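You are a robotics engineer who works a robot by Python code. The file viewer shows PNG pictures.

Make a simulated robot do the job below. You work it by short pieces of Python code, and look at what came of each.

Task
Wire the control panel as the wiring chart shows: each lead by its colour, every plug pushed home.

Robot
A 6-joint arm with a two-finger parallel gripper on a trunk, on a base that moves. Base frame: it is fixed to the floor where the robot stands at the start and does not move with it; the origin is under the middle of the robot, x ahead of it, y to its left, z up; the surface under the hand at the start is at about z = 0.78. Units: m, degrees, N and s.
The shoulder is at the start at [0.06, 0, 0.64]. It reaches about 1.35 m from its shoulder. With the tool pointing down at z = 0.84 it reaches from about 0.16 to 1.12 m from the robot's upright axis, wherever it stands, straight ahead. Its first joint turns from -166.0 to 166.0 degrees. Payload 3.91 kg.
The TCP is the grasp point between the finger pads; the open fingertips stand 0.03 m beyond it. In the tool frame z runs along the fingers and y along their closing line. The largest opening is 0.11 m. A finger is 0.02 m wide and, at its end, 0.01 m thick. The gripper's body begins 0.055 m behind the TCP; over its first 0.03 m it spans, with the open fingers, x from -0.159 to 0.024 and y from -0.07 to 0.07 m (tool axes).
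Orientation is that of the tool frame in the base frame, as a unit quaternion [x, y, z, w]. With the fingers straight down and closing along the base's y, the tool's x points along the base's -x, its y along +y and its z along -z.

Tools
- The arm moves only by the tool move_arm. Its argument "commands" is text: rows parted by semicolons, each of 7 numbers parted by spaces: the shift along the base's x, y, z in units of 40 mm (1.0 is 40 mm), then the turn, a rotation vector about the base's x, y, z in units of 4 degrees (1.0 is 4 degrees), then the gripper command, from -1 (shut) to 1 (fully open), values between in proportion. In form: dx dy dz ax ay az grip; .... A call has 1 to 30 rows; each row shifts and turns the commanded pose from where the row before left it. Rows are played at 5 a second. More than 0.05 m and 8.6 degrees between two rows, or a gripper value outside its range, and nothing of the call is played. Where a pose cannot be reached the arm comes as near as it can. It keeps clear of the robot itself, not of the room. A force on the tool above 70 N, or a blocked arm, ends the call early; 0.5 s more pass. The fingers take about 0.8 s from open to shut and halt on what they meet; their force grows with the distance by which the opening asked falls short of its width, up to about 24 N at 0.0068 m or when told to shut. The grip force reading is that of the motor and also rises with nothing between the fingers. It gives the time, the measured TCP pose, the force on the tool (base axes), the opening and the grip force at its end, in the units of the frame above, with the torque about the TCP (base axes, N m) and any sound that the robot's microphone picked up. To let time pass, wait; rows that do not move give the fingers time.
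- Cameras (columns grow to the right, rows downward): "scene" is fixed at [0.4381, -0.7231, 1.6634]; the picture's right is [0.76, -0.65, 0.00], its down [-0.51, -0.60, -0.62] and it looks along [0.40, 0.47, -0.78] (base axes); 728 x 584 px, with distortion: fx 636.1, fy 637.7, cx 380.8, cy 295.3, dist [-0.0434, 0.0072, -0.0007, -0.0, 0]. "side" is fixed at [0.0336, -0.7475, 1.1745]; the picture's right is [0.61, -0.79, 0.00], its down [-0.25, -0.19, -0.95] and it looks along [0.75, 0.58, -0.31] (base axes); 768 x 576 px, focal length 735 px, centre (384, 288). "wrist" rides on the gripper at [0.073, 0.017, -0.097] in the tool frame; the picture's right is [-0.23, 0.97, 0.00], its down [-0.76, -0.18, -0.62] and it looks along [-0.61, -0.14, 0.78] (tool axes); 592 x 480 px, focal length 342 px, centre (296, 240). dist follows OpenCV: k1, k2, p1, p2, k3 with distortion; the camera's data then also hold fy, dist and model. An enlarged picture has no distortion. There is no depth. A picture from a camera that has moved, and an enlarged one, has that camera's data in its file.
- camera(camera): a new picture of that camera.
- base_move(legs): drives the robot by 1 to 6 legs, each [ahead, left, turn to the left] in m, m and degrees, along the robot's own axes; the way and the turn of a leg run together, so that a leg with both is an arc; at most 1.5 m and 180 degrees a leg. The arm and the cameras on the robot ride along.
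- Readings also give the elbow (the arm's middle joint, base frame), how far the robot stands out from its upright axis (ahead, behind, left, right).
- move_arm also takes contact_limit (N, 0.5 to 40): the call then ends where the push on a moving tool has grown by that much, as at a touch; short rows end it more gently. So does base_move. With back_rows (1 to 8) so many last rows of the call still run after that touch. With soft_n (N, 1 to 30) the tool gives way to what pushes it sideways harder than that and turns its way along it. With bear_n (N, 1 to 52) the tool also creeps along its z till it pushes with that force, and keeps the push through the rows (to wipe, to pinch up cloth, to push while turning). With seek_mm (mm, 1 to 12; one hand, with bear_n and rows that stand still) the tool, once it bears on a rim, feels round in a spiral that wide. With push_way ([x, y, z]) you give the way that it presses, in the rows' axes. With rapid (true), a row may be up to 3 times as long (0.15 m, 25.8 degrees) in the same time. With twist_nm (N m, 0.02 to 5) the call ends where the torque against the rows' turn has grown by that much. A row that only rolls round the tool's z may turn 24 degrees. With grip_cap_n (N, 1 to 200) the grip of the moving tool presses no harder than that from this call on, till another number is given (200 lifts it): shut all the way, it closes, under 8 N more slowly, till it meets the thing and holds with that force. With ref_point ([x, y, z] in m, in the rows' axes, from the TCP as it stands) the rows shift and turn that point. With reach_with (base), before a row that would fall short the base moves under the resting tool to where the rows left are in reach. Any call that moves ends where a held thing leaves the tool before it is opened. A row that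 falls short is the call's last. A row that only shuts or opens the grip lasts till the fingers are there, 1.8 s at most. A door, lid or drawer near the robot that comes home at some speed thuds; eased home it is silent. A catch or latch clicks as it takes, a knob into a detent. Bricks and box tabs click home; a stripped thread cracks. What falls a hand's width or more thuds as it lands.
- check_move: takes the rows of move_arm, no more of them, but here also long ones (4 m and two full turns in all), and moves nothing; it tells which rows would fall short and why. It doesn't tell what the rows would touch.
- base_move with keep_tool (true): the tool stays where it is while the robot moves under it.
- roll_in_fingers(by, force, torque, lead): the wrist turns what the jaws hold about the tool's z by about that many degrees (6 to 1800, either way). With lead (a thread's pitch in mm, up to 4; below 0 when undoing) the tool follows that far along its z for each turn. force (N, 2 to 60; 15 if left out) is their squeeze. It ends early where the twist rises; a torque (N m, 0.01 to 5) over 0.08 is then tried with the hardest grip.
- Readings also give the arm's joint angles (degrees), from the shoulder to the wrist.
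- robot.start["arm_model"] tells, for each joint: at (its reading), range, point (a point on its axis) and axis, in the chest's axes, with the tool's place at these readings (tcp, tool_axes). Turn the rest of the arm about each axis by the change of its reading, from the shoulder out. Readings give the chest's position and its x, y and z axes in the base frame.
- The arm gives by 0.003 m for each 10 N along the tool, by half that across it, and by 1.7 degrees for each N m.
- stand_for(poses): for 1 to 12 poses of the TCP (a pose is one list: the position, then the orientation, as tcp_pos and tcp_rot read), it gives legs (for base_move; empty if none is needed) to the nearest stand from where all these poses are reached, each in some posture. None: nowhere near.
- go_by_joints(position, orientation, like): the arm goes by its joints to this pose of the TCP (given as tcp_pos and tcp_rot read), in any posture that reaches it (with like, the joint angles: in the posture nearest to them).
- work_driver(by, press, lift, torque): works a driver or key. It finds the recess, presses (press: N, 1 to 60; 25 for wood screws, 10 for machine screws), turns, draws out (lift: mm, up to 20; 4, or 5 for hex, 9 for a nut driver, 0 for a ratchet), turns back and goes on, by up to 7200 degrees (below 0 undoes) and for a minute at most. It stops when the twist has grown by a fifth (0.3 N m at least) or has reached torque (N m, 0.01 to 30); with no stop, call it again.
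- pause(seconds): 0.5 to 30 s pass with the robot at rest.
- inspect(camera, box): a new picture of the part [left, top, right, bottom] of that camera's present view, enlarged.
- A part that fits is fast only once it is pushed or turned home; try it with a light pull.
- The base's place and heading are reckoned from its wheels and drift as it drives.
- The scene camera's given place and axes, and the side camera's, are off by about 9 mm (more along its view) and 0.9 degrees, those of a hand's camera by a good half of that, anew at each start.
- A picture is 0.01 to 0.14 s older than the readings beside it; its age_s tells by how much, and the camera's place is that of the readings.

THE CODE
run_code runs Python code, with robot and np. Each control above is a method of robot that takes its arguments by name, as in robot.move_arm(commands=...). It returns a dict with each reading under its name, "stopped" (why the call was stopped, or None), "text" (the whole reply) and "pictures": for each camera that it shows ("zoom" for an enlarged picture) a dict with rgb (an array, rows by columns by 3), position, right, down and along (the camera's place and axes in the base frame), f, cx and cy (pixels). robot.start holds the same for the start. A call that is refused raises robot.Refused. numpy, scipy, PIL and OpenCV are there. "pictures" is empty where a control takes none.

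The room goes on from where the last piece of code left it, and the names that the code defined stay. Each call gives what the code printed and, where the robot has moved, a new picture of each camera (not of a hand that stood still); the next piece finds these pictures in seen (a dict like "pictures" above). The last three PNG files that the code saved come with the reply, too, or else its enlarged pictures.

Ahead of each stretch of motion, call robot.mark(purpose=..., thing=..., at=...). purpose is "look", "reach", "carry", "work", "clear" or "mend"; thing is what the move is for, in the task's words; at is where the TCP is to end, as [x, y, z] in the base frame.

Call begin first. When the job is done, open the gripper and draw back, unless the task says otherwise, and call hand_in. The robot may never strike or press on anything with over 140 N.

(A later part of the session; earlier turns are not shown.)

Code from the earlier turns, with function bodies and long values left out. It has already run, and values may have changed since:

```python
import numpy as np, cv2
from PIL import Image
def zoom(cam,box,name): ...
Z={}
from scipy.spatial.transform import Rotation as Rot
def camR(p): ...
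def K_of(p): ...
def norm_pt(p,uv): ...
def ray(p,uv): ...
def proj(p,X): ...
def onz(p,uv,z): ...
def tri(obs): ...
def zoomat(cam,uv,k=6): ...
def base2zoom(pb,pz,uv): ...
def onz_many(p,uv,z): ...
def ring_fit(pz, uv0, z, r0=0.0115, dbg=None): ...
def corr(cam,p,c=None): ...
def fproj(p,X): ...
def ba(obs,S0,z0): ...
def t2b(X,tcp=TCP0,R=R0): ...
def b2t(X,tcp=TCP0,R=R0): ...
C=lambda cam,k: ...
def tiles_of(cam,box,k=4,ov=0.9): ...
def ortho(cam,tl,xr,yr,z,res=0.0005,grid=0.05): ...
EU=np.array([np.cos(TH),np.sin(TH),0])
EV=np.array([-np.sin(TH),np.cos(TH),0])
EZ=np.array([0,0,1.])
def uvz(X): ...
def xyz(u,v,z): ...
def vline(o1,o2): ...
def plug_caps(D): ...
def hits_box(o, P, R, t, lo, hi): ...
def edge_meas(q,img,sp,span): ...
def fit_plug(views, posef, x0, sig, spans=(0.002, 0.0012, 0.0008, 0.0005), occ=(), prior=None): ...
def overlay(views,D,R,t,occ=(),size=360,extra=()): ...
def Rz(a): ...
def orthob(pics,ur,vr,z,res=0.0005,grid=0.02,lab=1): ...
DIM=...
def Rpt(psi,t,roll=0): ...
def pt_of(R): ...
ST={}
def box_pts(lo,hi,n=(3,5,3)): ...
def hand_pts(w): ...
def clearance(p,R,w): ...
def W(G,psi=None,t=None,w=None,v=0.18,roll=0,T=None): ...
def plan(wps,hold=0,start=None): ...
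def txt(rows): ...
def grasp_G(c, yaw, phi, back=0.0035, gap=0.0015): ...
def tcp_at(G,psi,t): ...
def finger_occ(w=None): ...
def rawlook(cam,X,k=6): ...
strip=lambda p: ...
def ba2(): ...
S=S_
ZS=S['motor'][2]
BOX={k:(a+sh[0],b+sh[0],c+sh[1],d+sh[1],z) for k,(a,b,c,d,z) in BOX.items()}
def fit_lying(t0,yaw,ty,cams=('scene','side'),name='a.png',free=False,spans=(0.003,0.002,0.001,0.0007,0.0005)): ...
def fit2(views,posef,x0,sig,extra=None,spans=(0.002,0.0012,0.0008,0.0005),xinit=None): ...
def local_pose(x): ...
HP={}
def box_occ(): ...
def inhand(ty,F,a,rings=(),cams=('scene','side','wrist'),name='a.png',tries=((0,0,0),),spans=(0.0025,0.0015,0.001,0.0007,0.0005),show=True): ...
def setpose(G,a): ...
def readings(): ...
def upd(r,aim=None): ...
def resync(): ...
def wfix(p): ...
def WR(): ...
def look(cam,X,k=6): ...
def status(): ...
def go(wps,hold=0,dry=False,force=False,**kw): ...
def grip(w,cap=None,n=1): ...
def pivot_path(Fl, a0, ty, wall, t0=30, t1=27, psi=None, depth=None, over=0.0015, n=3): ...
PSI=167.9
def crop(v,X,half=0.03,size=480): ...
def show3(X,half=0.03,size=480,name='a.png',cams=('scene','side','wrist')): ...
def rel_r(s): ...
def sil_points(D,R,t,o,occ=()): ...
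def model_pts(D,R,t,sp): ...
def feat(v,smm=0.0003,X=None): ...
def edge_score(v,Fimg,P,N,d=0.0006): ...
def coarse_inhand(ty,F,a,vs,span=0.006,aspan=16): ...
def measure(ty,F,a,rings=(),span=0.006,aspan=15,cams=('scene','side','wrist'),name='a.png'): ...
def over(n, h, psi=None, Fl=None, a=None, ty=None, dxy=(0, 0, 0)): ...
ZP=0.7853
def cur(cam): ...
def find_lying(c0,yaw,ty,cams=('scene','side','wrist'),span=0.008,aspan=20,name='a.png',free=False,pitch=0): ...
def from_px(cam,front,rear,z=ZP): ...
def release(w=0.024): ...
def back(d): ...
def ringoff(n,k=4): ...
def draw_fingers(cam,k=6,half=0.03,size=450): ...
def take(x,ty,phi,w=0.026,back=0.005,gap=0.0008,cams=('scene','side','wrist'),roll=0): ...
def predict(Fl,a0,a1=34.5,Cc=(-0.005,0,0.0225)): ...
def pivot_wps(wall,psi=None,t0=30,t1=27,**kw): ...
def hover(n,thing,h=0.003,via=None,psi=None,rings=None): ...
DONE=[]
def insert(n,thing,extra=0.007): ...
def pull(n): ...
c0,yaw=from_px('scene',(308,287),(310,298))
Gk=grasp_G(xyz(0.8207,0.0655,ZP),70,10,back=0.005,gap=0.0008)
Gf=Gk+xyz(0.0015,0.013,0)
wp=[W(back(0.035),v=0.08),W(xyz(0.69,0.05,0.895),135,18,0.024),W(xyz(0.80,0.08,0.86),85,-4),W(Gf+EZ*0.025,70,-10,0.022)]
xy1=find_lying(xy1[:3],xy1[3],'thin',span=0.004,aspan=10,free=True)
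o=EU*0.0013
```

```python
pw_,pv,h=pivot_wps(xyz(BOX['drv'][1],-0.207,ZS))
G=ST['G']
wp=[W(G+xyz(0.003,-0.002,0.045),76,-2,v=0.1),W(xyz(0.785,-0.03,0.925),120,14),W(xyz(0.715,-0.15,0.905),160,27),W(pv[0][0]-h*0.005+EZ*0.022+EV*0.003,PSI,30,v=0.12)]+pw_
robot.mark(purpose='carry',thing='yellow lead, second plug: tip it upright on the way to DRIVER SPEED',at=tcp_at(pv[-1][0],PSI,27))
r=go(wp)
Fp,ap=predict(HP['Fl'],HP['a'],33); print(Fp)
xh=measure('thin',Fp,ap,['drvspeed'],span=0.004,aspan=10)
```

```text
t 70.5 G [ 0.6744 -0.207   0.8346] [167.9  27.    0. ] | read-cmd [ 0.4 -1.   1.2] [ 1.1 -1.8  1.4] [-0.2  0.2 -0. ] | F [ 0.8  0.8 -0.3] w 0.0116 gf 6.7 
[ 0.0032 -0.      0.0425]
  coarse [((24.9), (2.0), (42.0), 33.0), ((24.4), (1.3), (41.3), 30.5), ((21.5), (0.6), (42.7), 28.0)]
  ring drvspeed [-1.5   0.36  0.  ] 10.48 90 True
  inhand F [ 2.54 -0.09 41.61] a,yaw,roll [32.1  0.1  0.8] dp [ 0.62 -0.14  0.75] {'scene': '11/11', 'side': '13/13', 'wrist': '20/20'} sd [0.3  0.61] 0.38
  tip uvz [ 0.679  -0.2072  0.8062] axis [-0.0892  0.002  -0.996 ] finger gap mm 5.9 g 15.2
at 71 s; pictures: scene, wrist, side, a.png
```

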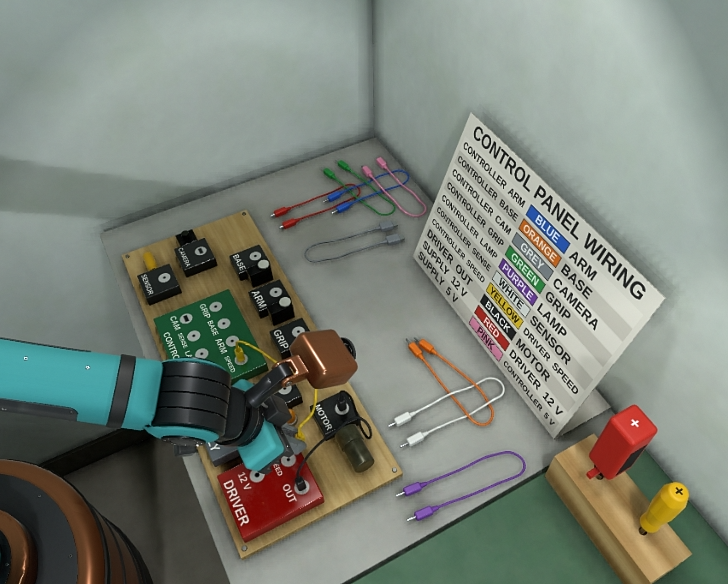

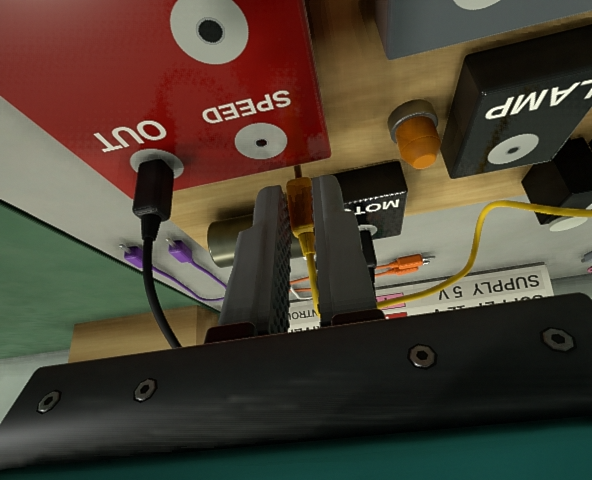

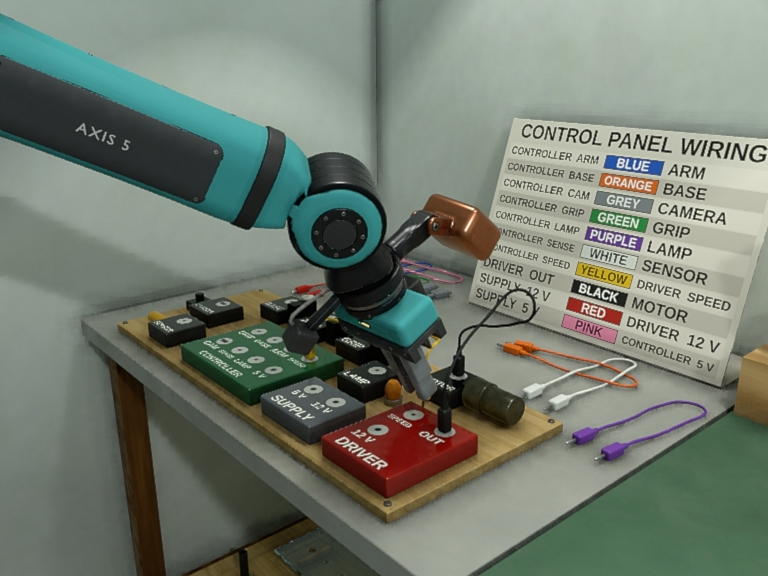

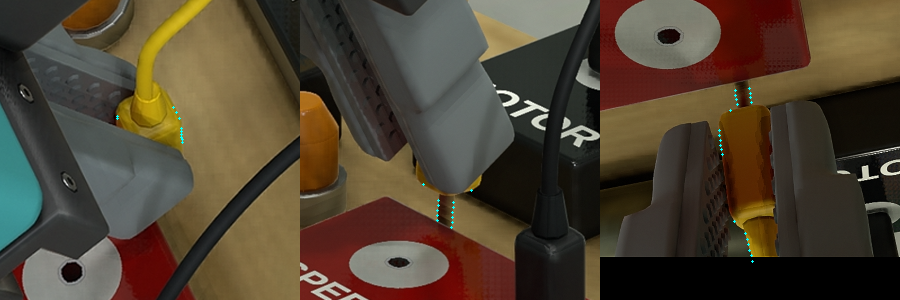

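```python
def plug_in(n,colour,label,extra=0.0065,**kw):
    e=hover(n,'%s plug to %s'%(colour,label),**kw)
    if np.linalg.norm(e[:2])<0.002 and HP['Rw'][2,0]<-0.998: return insert(n,'%s plug into %s'%(colour,label),extra)
    print('NOT INSERTED')
r=plug_in('drvspeed','yellow','DRIVER SPEED')
```

```text
t 72.3 G [ 0.6492 -0.2177  0.8452] [167.9  32.8   0. ] | read-cmd [-0.2 -1.   1.4] [-1.8 -1.7  2.2] [-0.1 -0.1 -0.1] | F [-0.1  0.4 -0.7] w 0.0109 gf 24.3 
  coarse [((30.0), (4.0), (42.4), 34.6), ((29.9), (4.0), (42.4), 32.1), ((25.6), (4.0), (43.1), 29.6)]
  ring drvspeed [-1.16  0.12  0.  ] 10.43 85 True
  inhand F [ 4.52 -0.02 42.72] a,yaw,roll [32.5  0.4  1. ] dp [ 0.32 -0.03  0.52] {'scene': '10/10', 'side': '18/21', 'wrist': '18/25'} sd [0.29 0.64] 0.33
  tip uvz [ 0.6553 -0.2177  0.8152] axis [ 0.0053  0.0074 -1.    ] finger gap mm 7.8 g 17.2
tip-socket [-1.1   0.23  2.02]
t 74.8 G [ 0.6503 -0.218   0.8233] [167.9  32.8   0. ] | read-cmd [0.3 0.  5.3] [-2.2 -1.1  5.9] [-0.2  0.4 -0. ] | F [0.4 0.6 9.4] w 0.0109 gf 23.6 
    heard: snap
t 75.9 G [ 0.6503 -0.218   0.8287] [167.9  32.8   0. ] | read-cmd [-1.4 -1.1  0.5] [-2.  -1.   0.5] [-0.1 -0.2 -0.1] | F [-0.   0.6 -0.9] w 0.0109 gf 23.6
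at 76 s; pictures: scene, wrist, side, a.png, b.png
```

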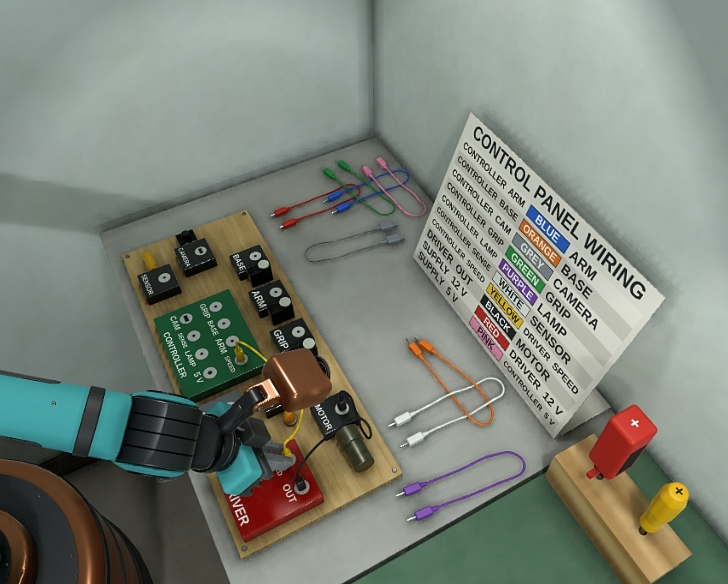

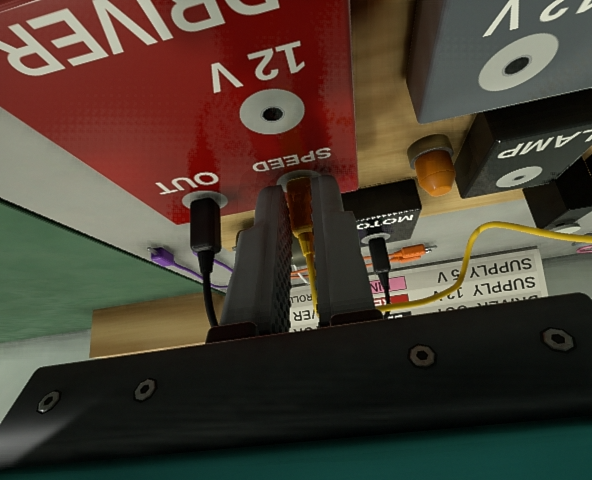

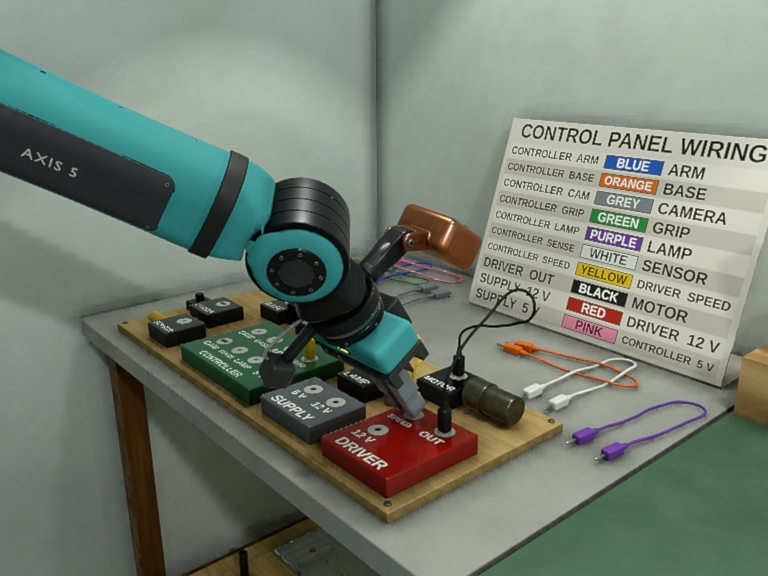

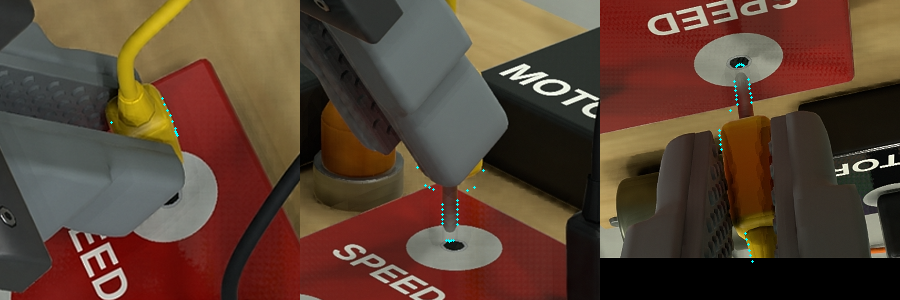

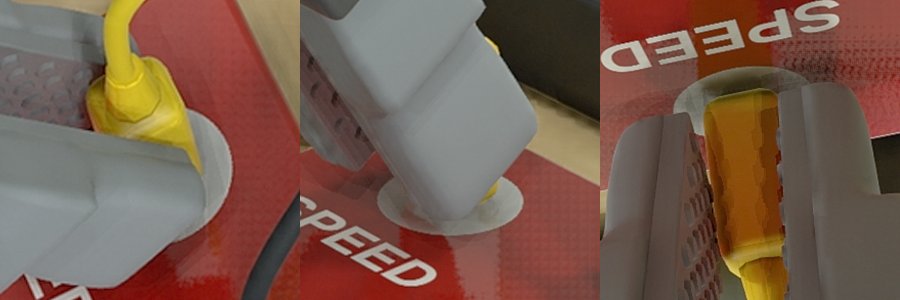

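```python
r=go([W(ST['G']+EZ*0.001,v=0.02)],hold=3)
if r['mean force'][2]<-1.5: DONE.append('drvspeed')
def seated(n,ty,cams=('scene','side'),yaw=None,name='a.png',size=260):
    D=DIM[ty]; yaw=PSI if yaw is None else yaw; vs=[]
    for c in cams:
        v=look(c,S[n]+EZ*0.012,6 if c!='wrist' else 3.5); v['name']=c; vs.append(v)
    occ=finger_occ()+box_occ(); Rd=Rot.from_euler('y',90,degrees=True).as_matrix()
    pf=lambda x,v:(D,Rz(x[3])@Rd,S[n]+[x[0],x[1],x[2]+D['hl']],occ)
    x,info=fit2(vs,pf,[0,0,0.0003,yaw],[0.0003,0.0003,0.003,10],spans=(0.0015,0.001,0.0007,0.0005))
    print(n,'gap mm',round(x[2]*1000,2),'+-',round(info['sd'][2]*1000,2),'yaw',round(x[3],1),info['per'])
    im=np.hstack([overlay([v],*pf(x,v)[:3],occ=occ,size=size) for v in vs])
    if name: Image.fromarray(im).save(name)
    return im
Image.fromarray(np.vstack([np.hstack([seated('drvspeed','thin',name=None),seated('cspeed','thin',name=None)]),np.hstack([seated('motor','thick',name=None),seated('drvout','thick',name=None)])])).save('a.png')
```

```text
t 77.0 G [ 0.6503 -0.218   0.8297] [167.9  32.8   0. ] | read-cmd [-0.3 -1.1 -2.1] [-1.3 -1.7 -1. ] [-0.2 -0.3 -0.2] | F [-1.1  0.2 -4.8] w 0.0109 gf 24.2 
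drvspeed gap mm 1.47 +- 1.63 yaw 167.3 {'scene': '16/16'}
cspeed gap mm 0.63 +- 0.14 yaw 170.9 {'scene': '44/44', 'side': '22/23'}
motor gap mm 0.54 +- 0.22 yaw 169.9 {'scene': '36/37', 'side': '40/44'}
drvout gap mm 0.89 +- 0.31 yaw 173.4 {'scene': '36/39', 'side': '39/44'}
at 77 s; pictures: scene, wrist, side, a.png
```

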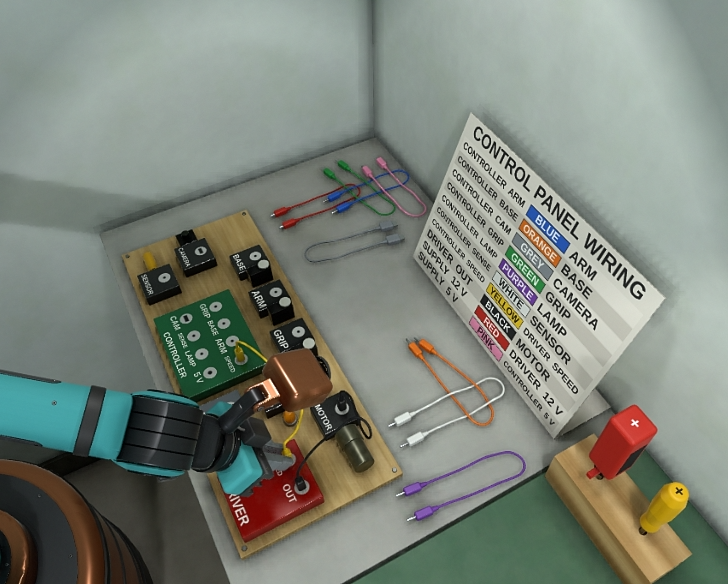

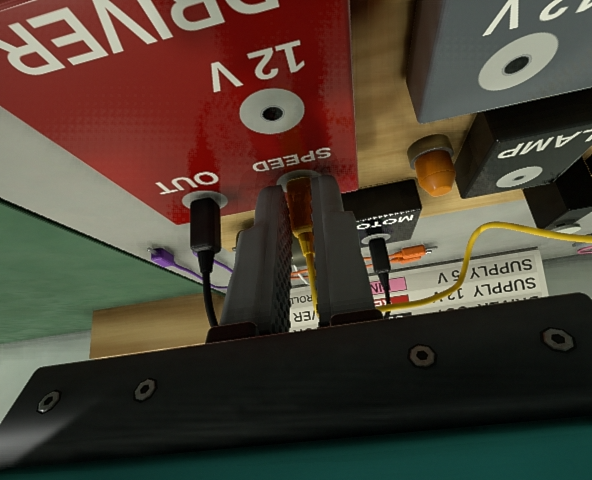

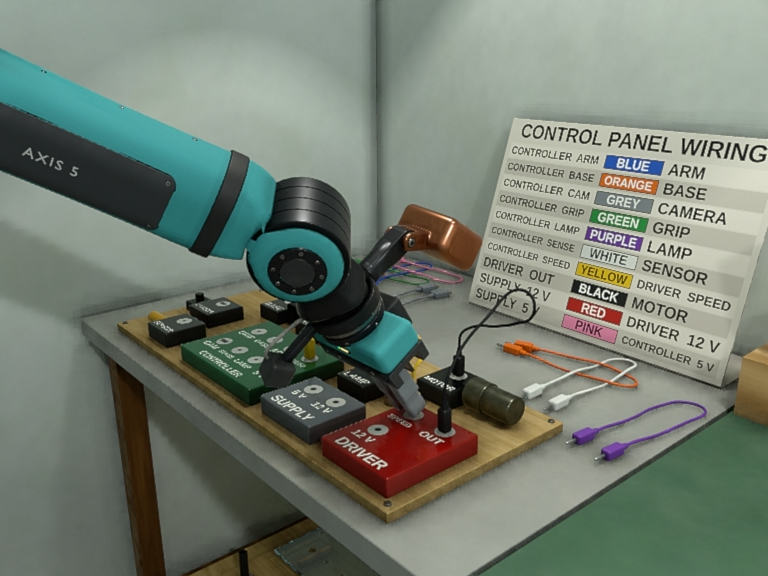

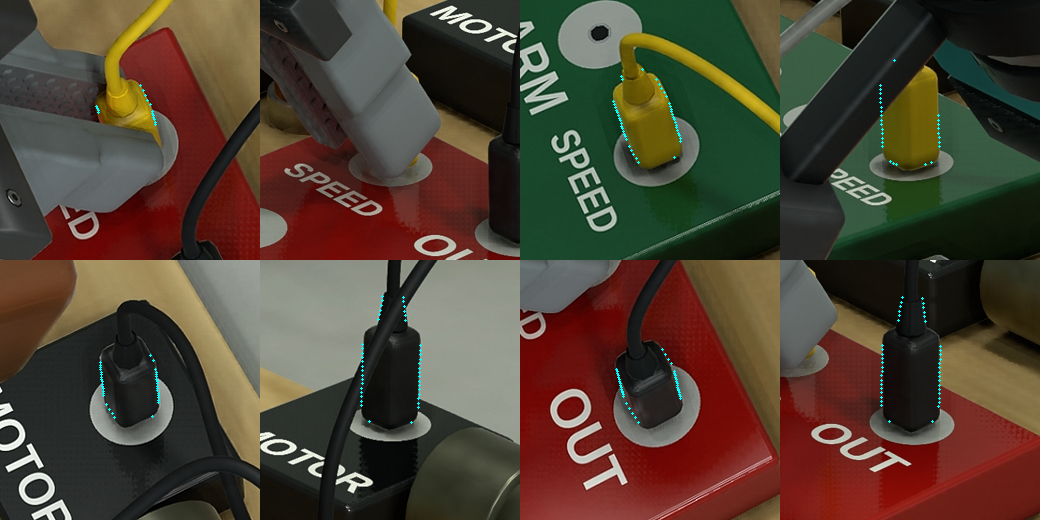

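```python
Z['b1']=zoom('scene',[270,350,450,500],'a.png'); Z['b2']=zoom('side',[410,270,590,440],'b.png')
```

```text
at 77 s; pictures: a.png, b.png
```

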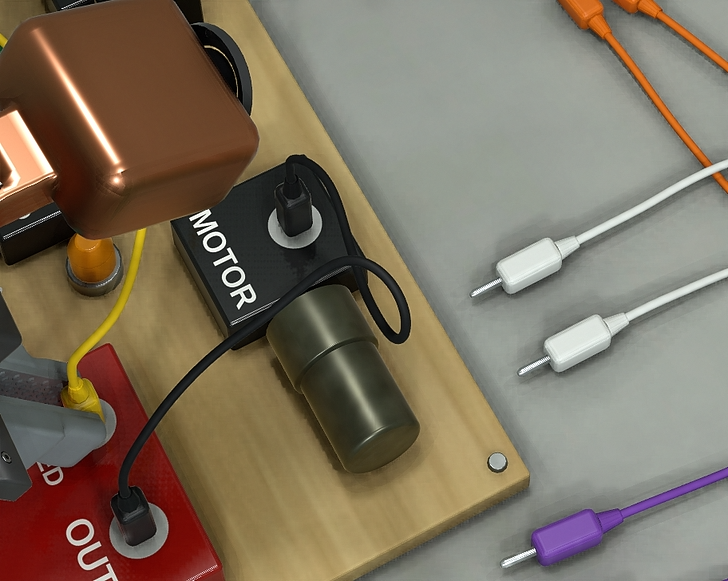

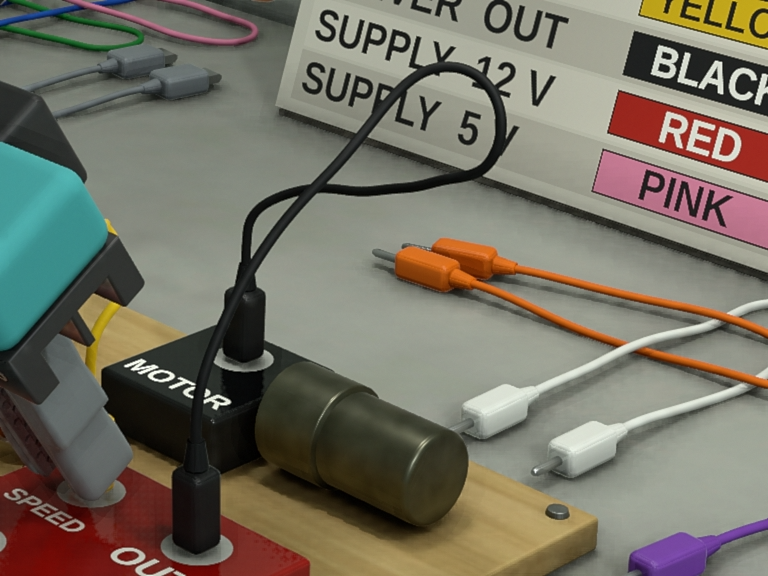

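```python
def curve3d(p1,c1,p2,c2,n=16):
    def dens(c,m):
        c=np.array(c,float); s=np.r_[0,np.cumsum(np.linalg.norm(np.diff(c,axis=0),axis=1))]; t=np.linspace(0,s[-1],m)
        return np.c_[np.interp(t,s,c[:,0]),np.interp(t,s,c[:,1])]
    A,B=dens(c1,120),dens(c2,120)
    ra=np.array([ray(p1,a)[1] for a in A]); rb=np.array([ray(p2,b)[1] for b in B]); bl=p2['position']-p1['position']
    N=np.cross(ra[:,None],rb[None]); Dm=np.abs(N@bl)/np.linalg.norm(N,axis=2)
    acc=np.full((121,121),1e9); acc[0,0]=0
    for i in range(120):
        for j in range(120): acc[i+1,j+1]=Dm[i,j]+min(acc[i,j],acc[i,j+1]+0.0003,acc[i+1,j]+0.0003)
    i=j=120; path=[]
    while i>0 and j>0:
        path.append((i-1,j-1)); k=np.argmin([acc[i-1,j-1],acc[i-1,j]+0.0003,acc[i,j-1]+0.0003]); i,j=[(i-1,j-1),(i-1,j),(i,j-1)][k]
    path=path[::-1]; X=np.array([tri([(p1,A[i]),(p2,B[j])])[0] for i,j in path])
    return X[np.linspace(0,len(X)-1,n).astype(int)]
BK=curve3d(C('scene','b1'),[(291,178),(290,163),(300,158),(325,180),(345,230),(365,290),(385,328),(400,340),(407,325),(398,295),(375,268),(350,262),(310,282),(250,330),(190,380),(140,440),(124,475),(125,492)],
           C('side','b2'),[(246,265),(249,220),(265,200),(300,190),(360,190),(420,185),(470,175),(495,155),(502,120),(488,85),(455,66),(425,72),(390,100),(330,175),(270,243),(225,310),(202,380),(197,440)])
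print(uvz(BK))
```

```text
[[ 0.7607 -0.1798  0.8475]
 [ 0.7609 -0.187   0.8723]
 [ 0.7629 -0.2111  0.8831]
 [ 0.758  -0.2352  0.8914]
 [ 0.7526 -0.2602  0.9017]
 [ 0.7505 -0.284   0.9138]
 [ 0.7528 -0.2891  0.9329]
 [ 0.7506 -0.276   0.9433]
 [ 0.7391 -0.2652  0.9377]
 [ 0.7246 -0.2609  0.9242]
 [ 0.7097 -0.2597  0.9128]
 [ 0.6943 -0.2605  0.9046]
 [ 0.6793 -0.2611  0.8936]
 [ 0.6644 -0.266   0.8877]
 [ 0.6602 -0.262   0.8675]
 [ 0.6553 -0.2639  0.8485]]
at 77 s; pictures: none, as the robot has not moved
```

```python
xw1=find_lying(xyz(0.839,-0.227,ZP),168.5,'thin',('scene','side'),span=0.003,aspan=5)
robot.mark(purpose='clear',thing='yellow plug in DRIVER SPEED',at=tcp_at(back(0.04),*ST['a'][:2]))
release()
Gk=grasp_G(xw1[:3],xw1[3],10,back=0.003,gap=0.001)
robot.mark(purpose='reach',thing='white lead, to free it from the orange one',at=tcp_at(Gk,xw1[3],-10))
wp=[W(back(0.04),v=0.08),W(xyz(0.66,-0.17,0.945),PSI,25,0.028),W(xyz(0.78,-0.165,0.935),PSI,8),W(Gk+xyz(0,0.012,0.06),xw1[3],-8),W(Gk+EZ*0.02,xw1[3],-10,0.027,v=0.1),W(Gk,xw1[3],-10,0.026,v=0.05)]
pl=go(wp,dry=True)
r=go(wp); grip(0,12)
```

```text
plug uvz [ 0.8389 -0.2271  0.7853] yaw,pitch,roll [168.8   0.   -0. ] {'scene': '62/70', 'side': '34/37'}
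t 77.6 G [ 0.6503 -0.218   0.8287] [167.9  32.8   0. ] | read-cmd [-0.9 -1.3  1.4] [ 1.  -1.5  2.9] [-0.1 -0.   0.1] | F [0.6 0.9 0.8] w 0.0239 gf 0.3 
18 rows {'finger': (0.001, 'table'), 'body': (0.074, 'drv'), 'copper': (0.0285, 'chart'), 'cam': (0.0833, 'drv'), 'wrist': (0.107, 'holder')}
t 81.8 G [ 0.8419 -0.227   0.787 ] [168.8 -10.    0. ] | read-cmd [-0.7 -0.2  1.8] [-0.6 -1.8  1.7] [-0.4 -0.   0. ] | F [ 0.1 -0.8 -0.5] w 0.0258 gf 0.0 
t 83.4 G [ 0.8419 -0.227   0.787 ] [168.8 -10.    0. ] | read-cmd [-1.1  0.7  0.7] [-1.  -1.9  2. ] [-0.4  0.2  0. ] | F [-0.   0.   0.2] w 0.0113 gf 10.9
at 83 s; pictures: scene, wrist, side, a.png
```

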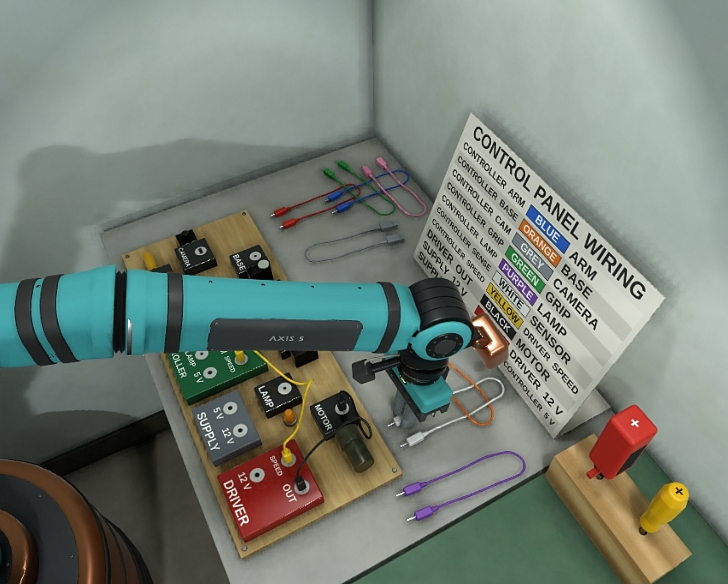

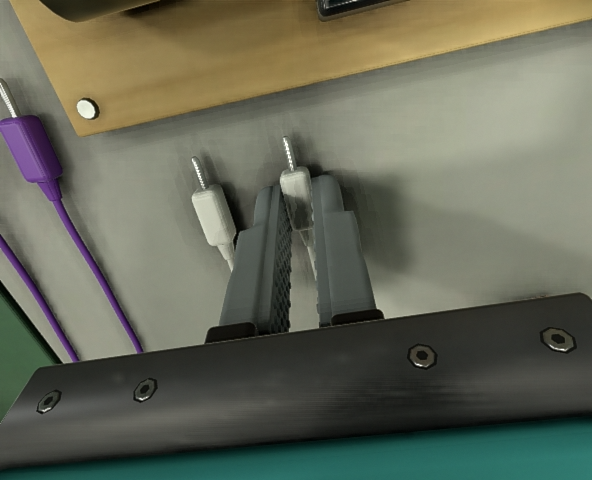

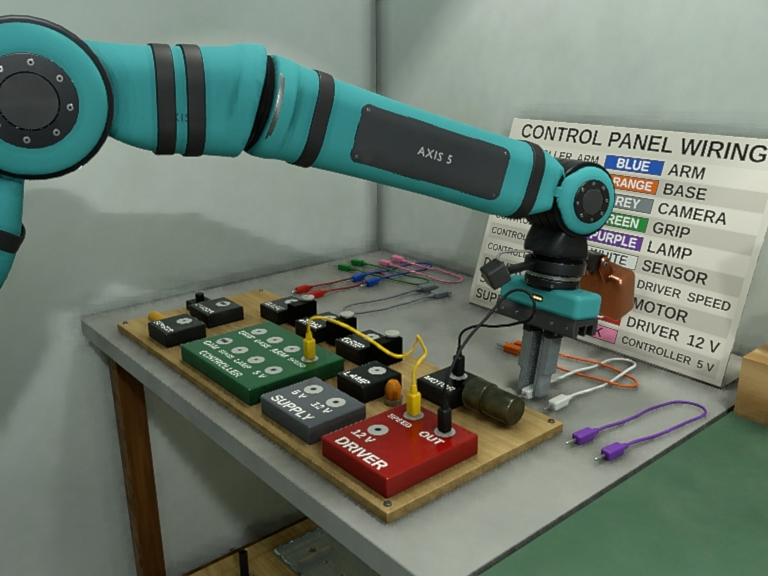

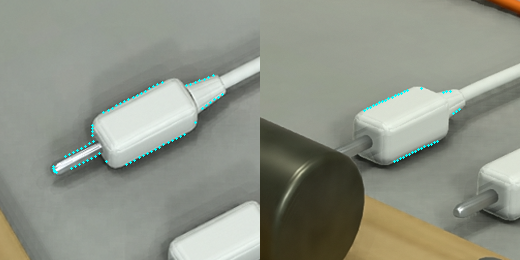

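```python
G=ST['G']; Ge=xyz(0.925,-0.03,0.86)
robot.mark(purpose='carry',thing='white lead, out of the orange one',at=tcp_at(Ge,95,-10))
r=go([W(G+xyz(0.003,0.012,0.03),160,-8,v=0.07),W(xyz(0.875,-0.13,0.845),128,-8,v=0.08),W(Ge,95,-10,v=0.08)])
Z['b1']=zoom('scene',[360,310,540,460],'a.png'); Z['b2']=zoom('side',[460,290,660,440],'b.png')
```

```text
t 87.6 G [ 0.925 -0.03   0.86 ] [ 95. -10.   0.] | read-cmd [-1.5 -1.7  0.4] [-0.8 -1.3  1.1] [-0.1 -0.1 -0.2] | F [-0.1 -0.   0.5] w 0.0113 gf 10.7
at 88 s; pictures: scene, wrist, side, a.png, b.png
```

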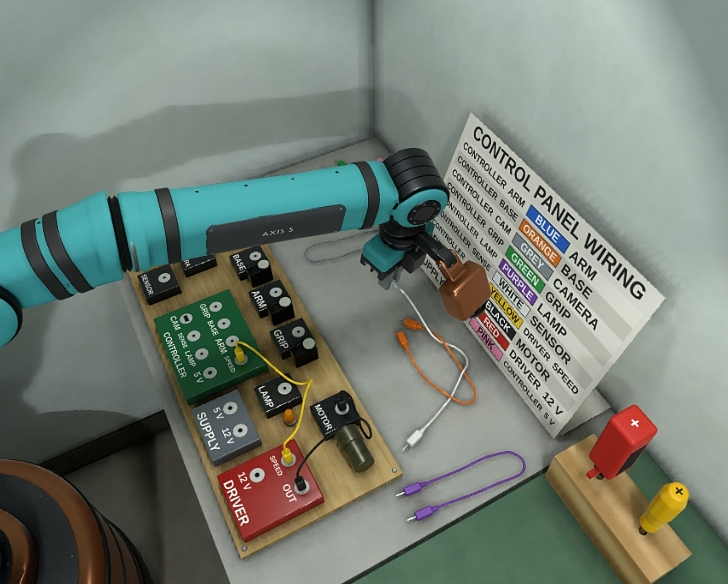

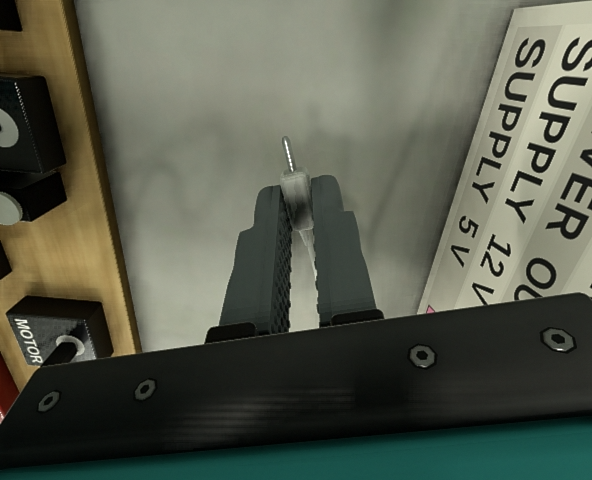

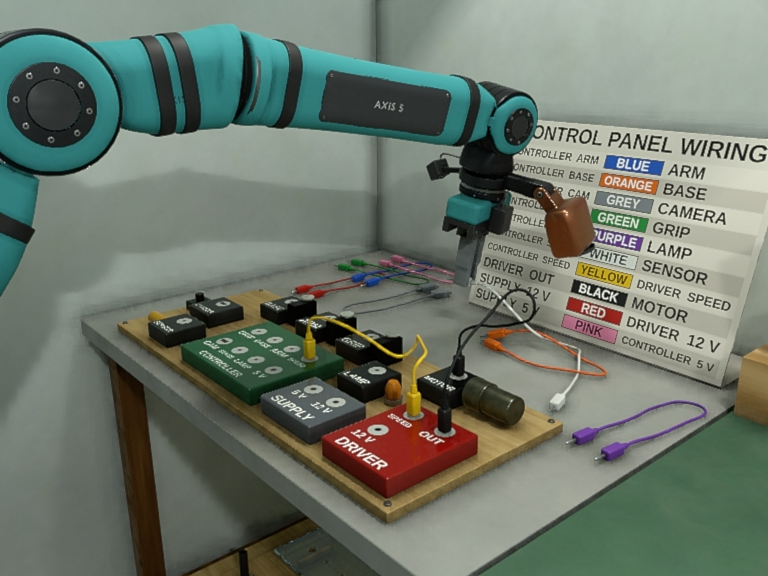

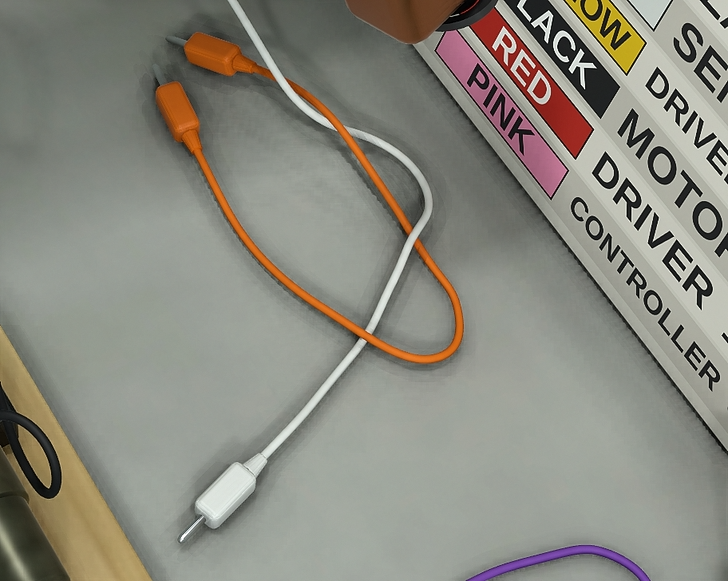

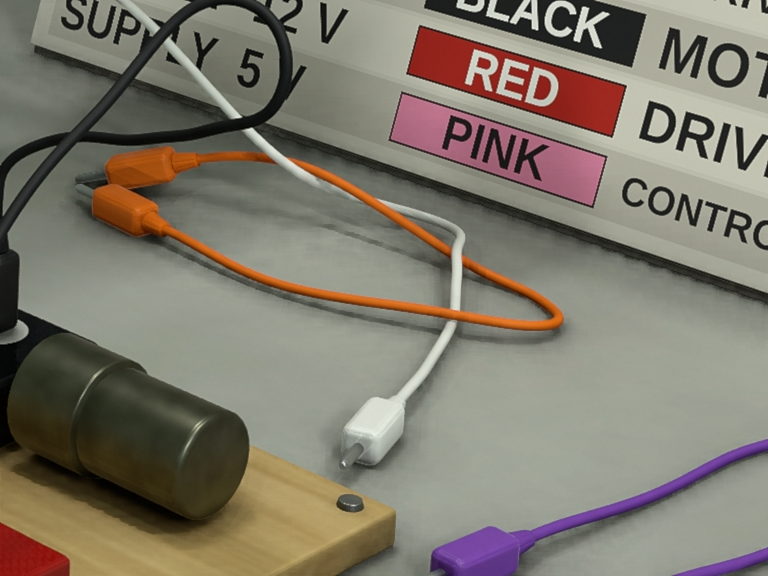

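```python
Ge=xyz(0.93,0.10,0.885)
robot.mark(purpose='carry',thing='white lead, out of the orange one',at=tcp_at(Ge,85,-10))
r=go([W(Ge,85,-10,v=0.07)])
Z['b1']=zoom('scene',[330,260,530,430],'a.png'); Z['b2']=zoom('side',[420,260,640,425],'b.png')
```

```text
t 90.6 G [0.93  0.1   0.885] [ 85. -10.   0.] | read-cmd [-0.6 -1.1  0.9] [-0.1 -1.9  0.8] [-0.2  0.2 -0.1] | F [-0.  -0.8  0. ] w 0.0113 gf 10.9
at 91 s; pictures: scene, wrist, side, a.png, b.png
```

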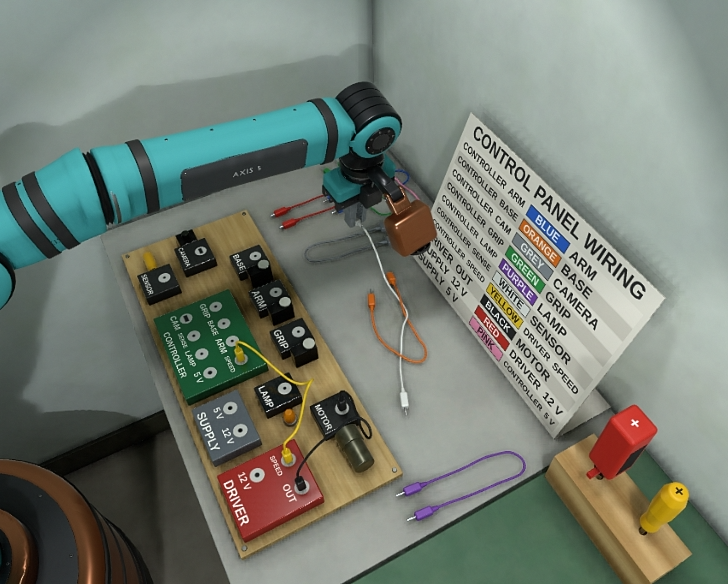

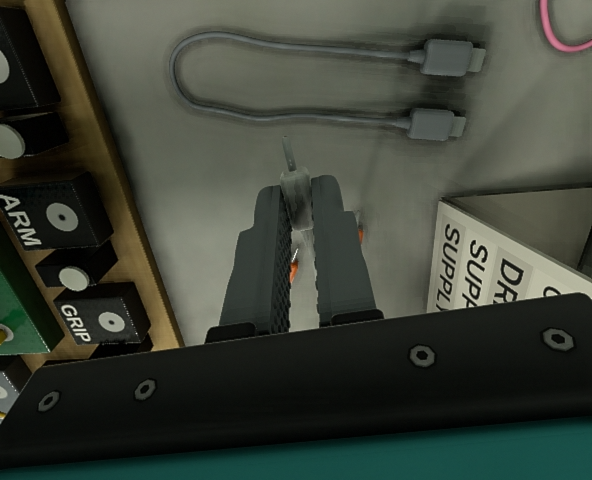

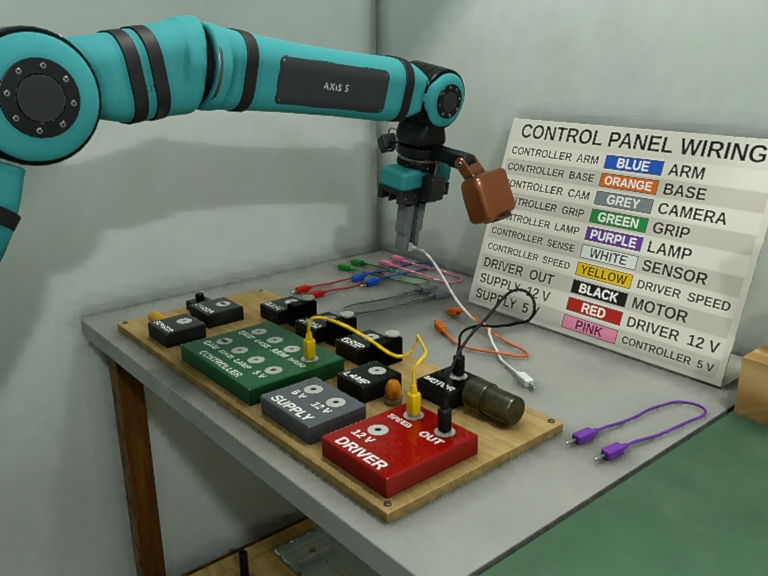

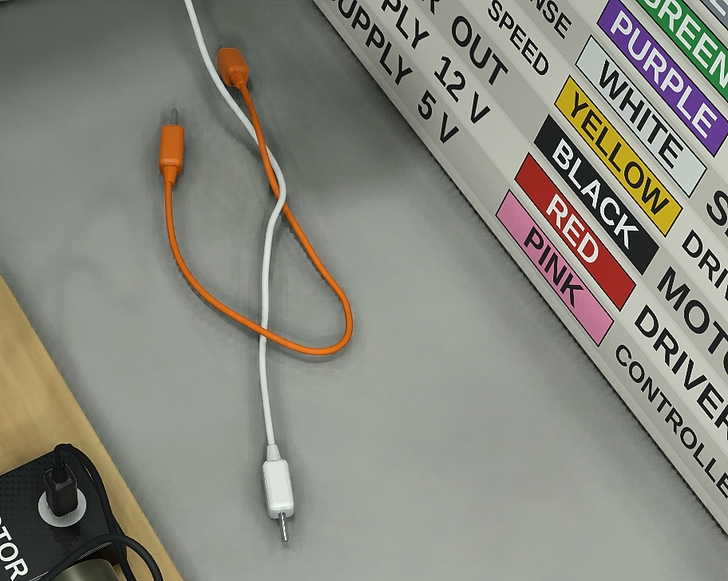

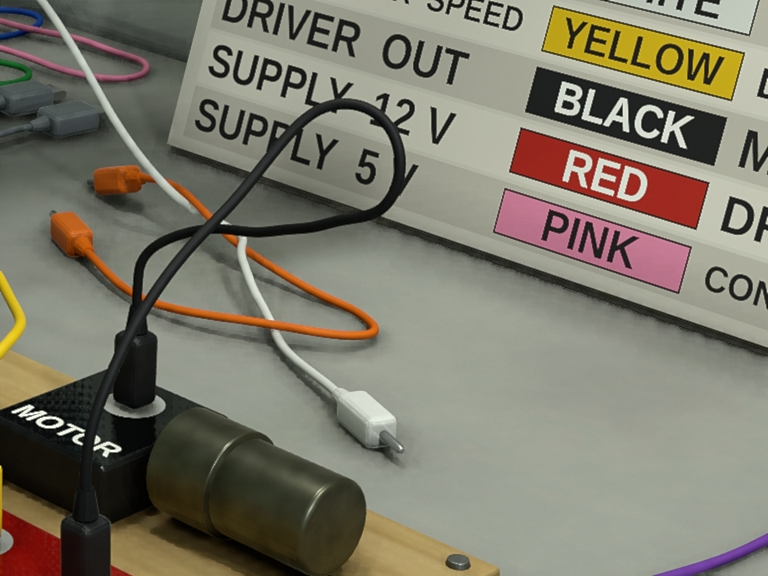

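```python
Ge=xyz(0.91,0.02,1.06)
robot.mark(purpose='carry',thing='white lead, out of the orange one',at=tcp_at(Ge,85,-25))
r=go([W(xyz(0.92,0.075,0.96),85,-18,v=0.1),W(Ge,85,-25,v=0.09)])
Z['b1']=zoom('scene',[330,190,530,410],'a.png'); Z['b2']=zoom('side',[380,120,640,400],'b.png')
```

```text
t 94.5 G [0.91 0.02 1.06] [ 85. -25.   0.] | read-cmd [ 0.2 -0.8  1.2] [ 0.3 -2.9  2. ] [-0.3  0.2 -0. ] | F [ 0.3 -0.3 -1. ] w 0.0113 gf 11.0
at 95 s; pictures: scene, wrist, side, a.png, b.png
```

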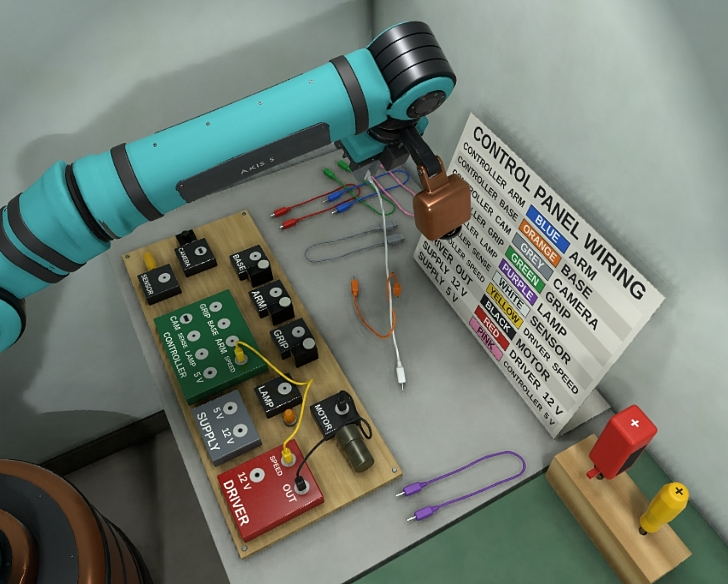

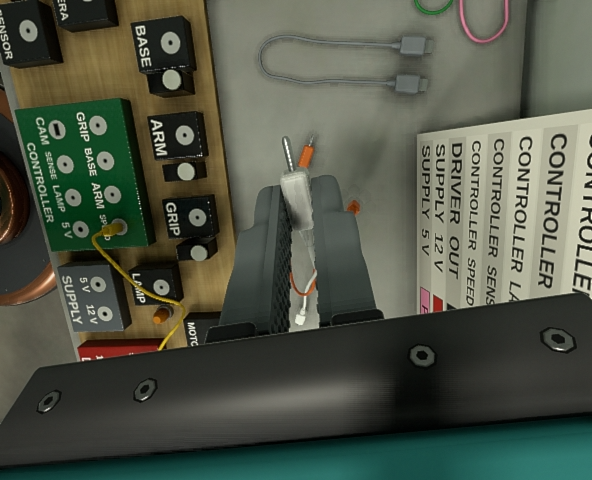

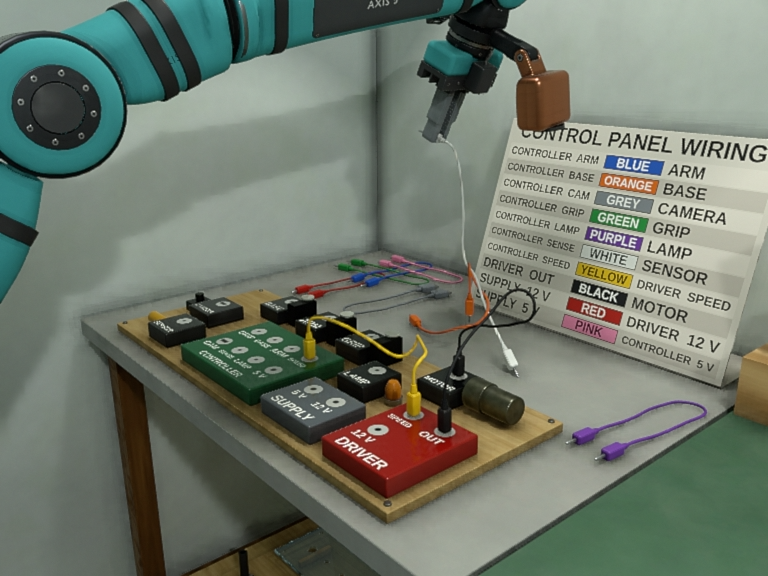

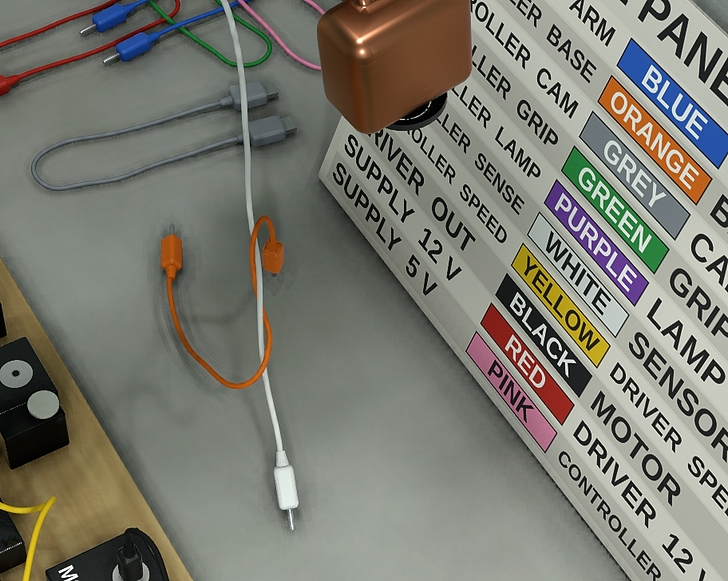

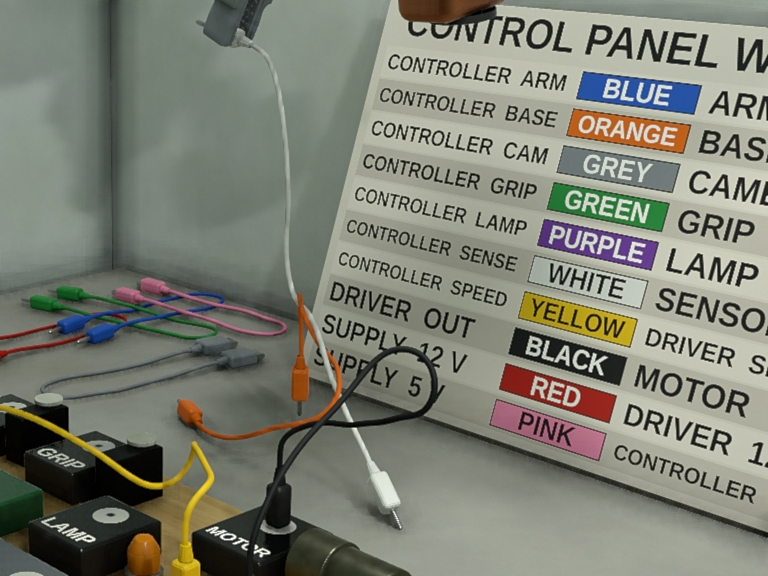

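```python
print(uvz(tri([(C('scene','b1'),(292,528)),(C('side','b2'),(399,528))])[0]),uvz(tri([(C('scene','b1'),(265,218)),(C('side','b2'),(300,294))])[0]))
Ge=xyz(0.895,-0.135,1.135)
robot.mark(purpose='carry',thing='white lead, out of the orange one',at=tcp_at(Ge,85,-25))
r=go([W(xyz(0.90,-0.07,1.09),85,-25,v=0.1),W(Ge,85,-25,v=0.09)])
Z['b1']=zoom('scene',[330,220,530,440],'a.png'); Z['b2']=zoom('side',[400,140,660,420],'b.png')
```

```text
[ 0.866  -0.181   0.7802] [ 0.9252 -0.037   0.8868]
t 97.5 G [ 0.895 -0.135  1.135] [ 85. -25.   0.] | read-cmd [  1.9  30.  -23.6] [  2.   28.6 -23.8] [-0.2  0.2 -0.1] | F [-0.1  0.3 -1. ] w 0.0113 gf 11.3 
    out of reach, approached as far as the arm can: row 9 (row 9: joint 5 at its end (1 is at the shoulder); short by 0.009 m and 0.0 degrees)
at 98 s; pictures: scene, wrist, side, a.png, b.png
```

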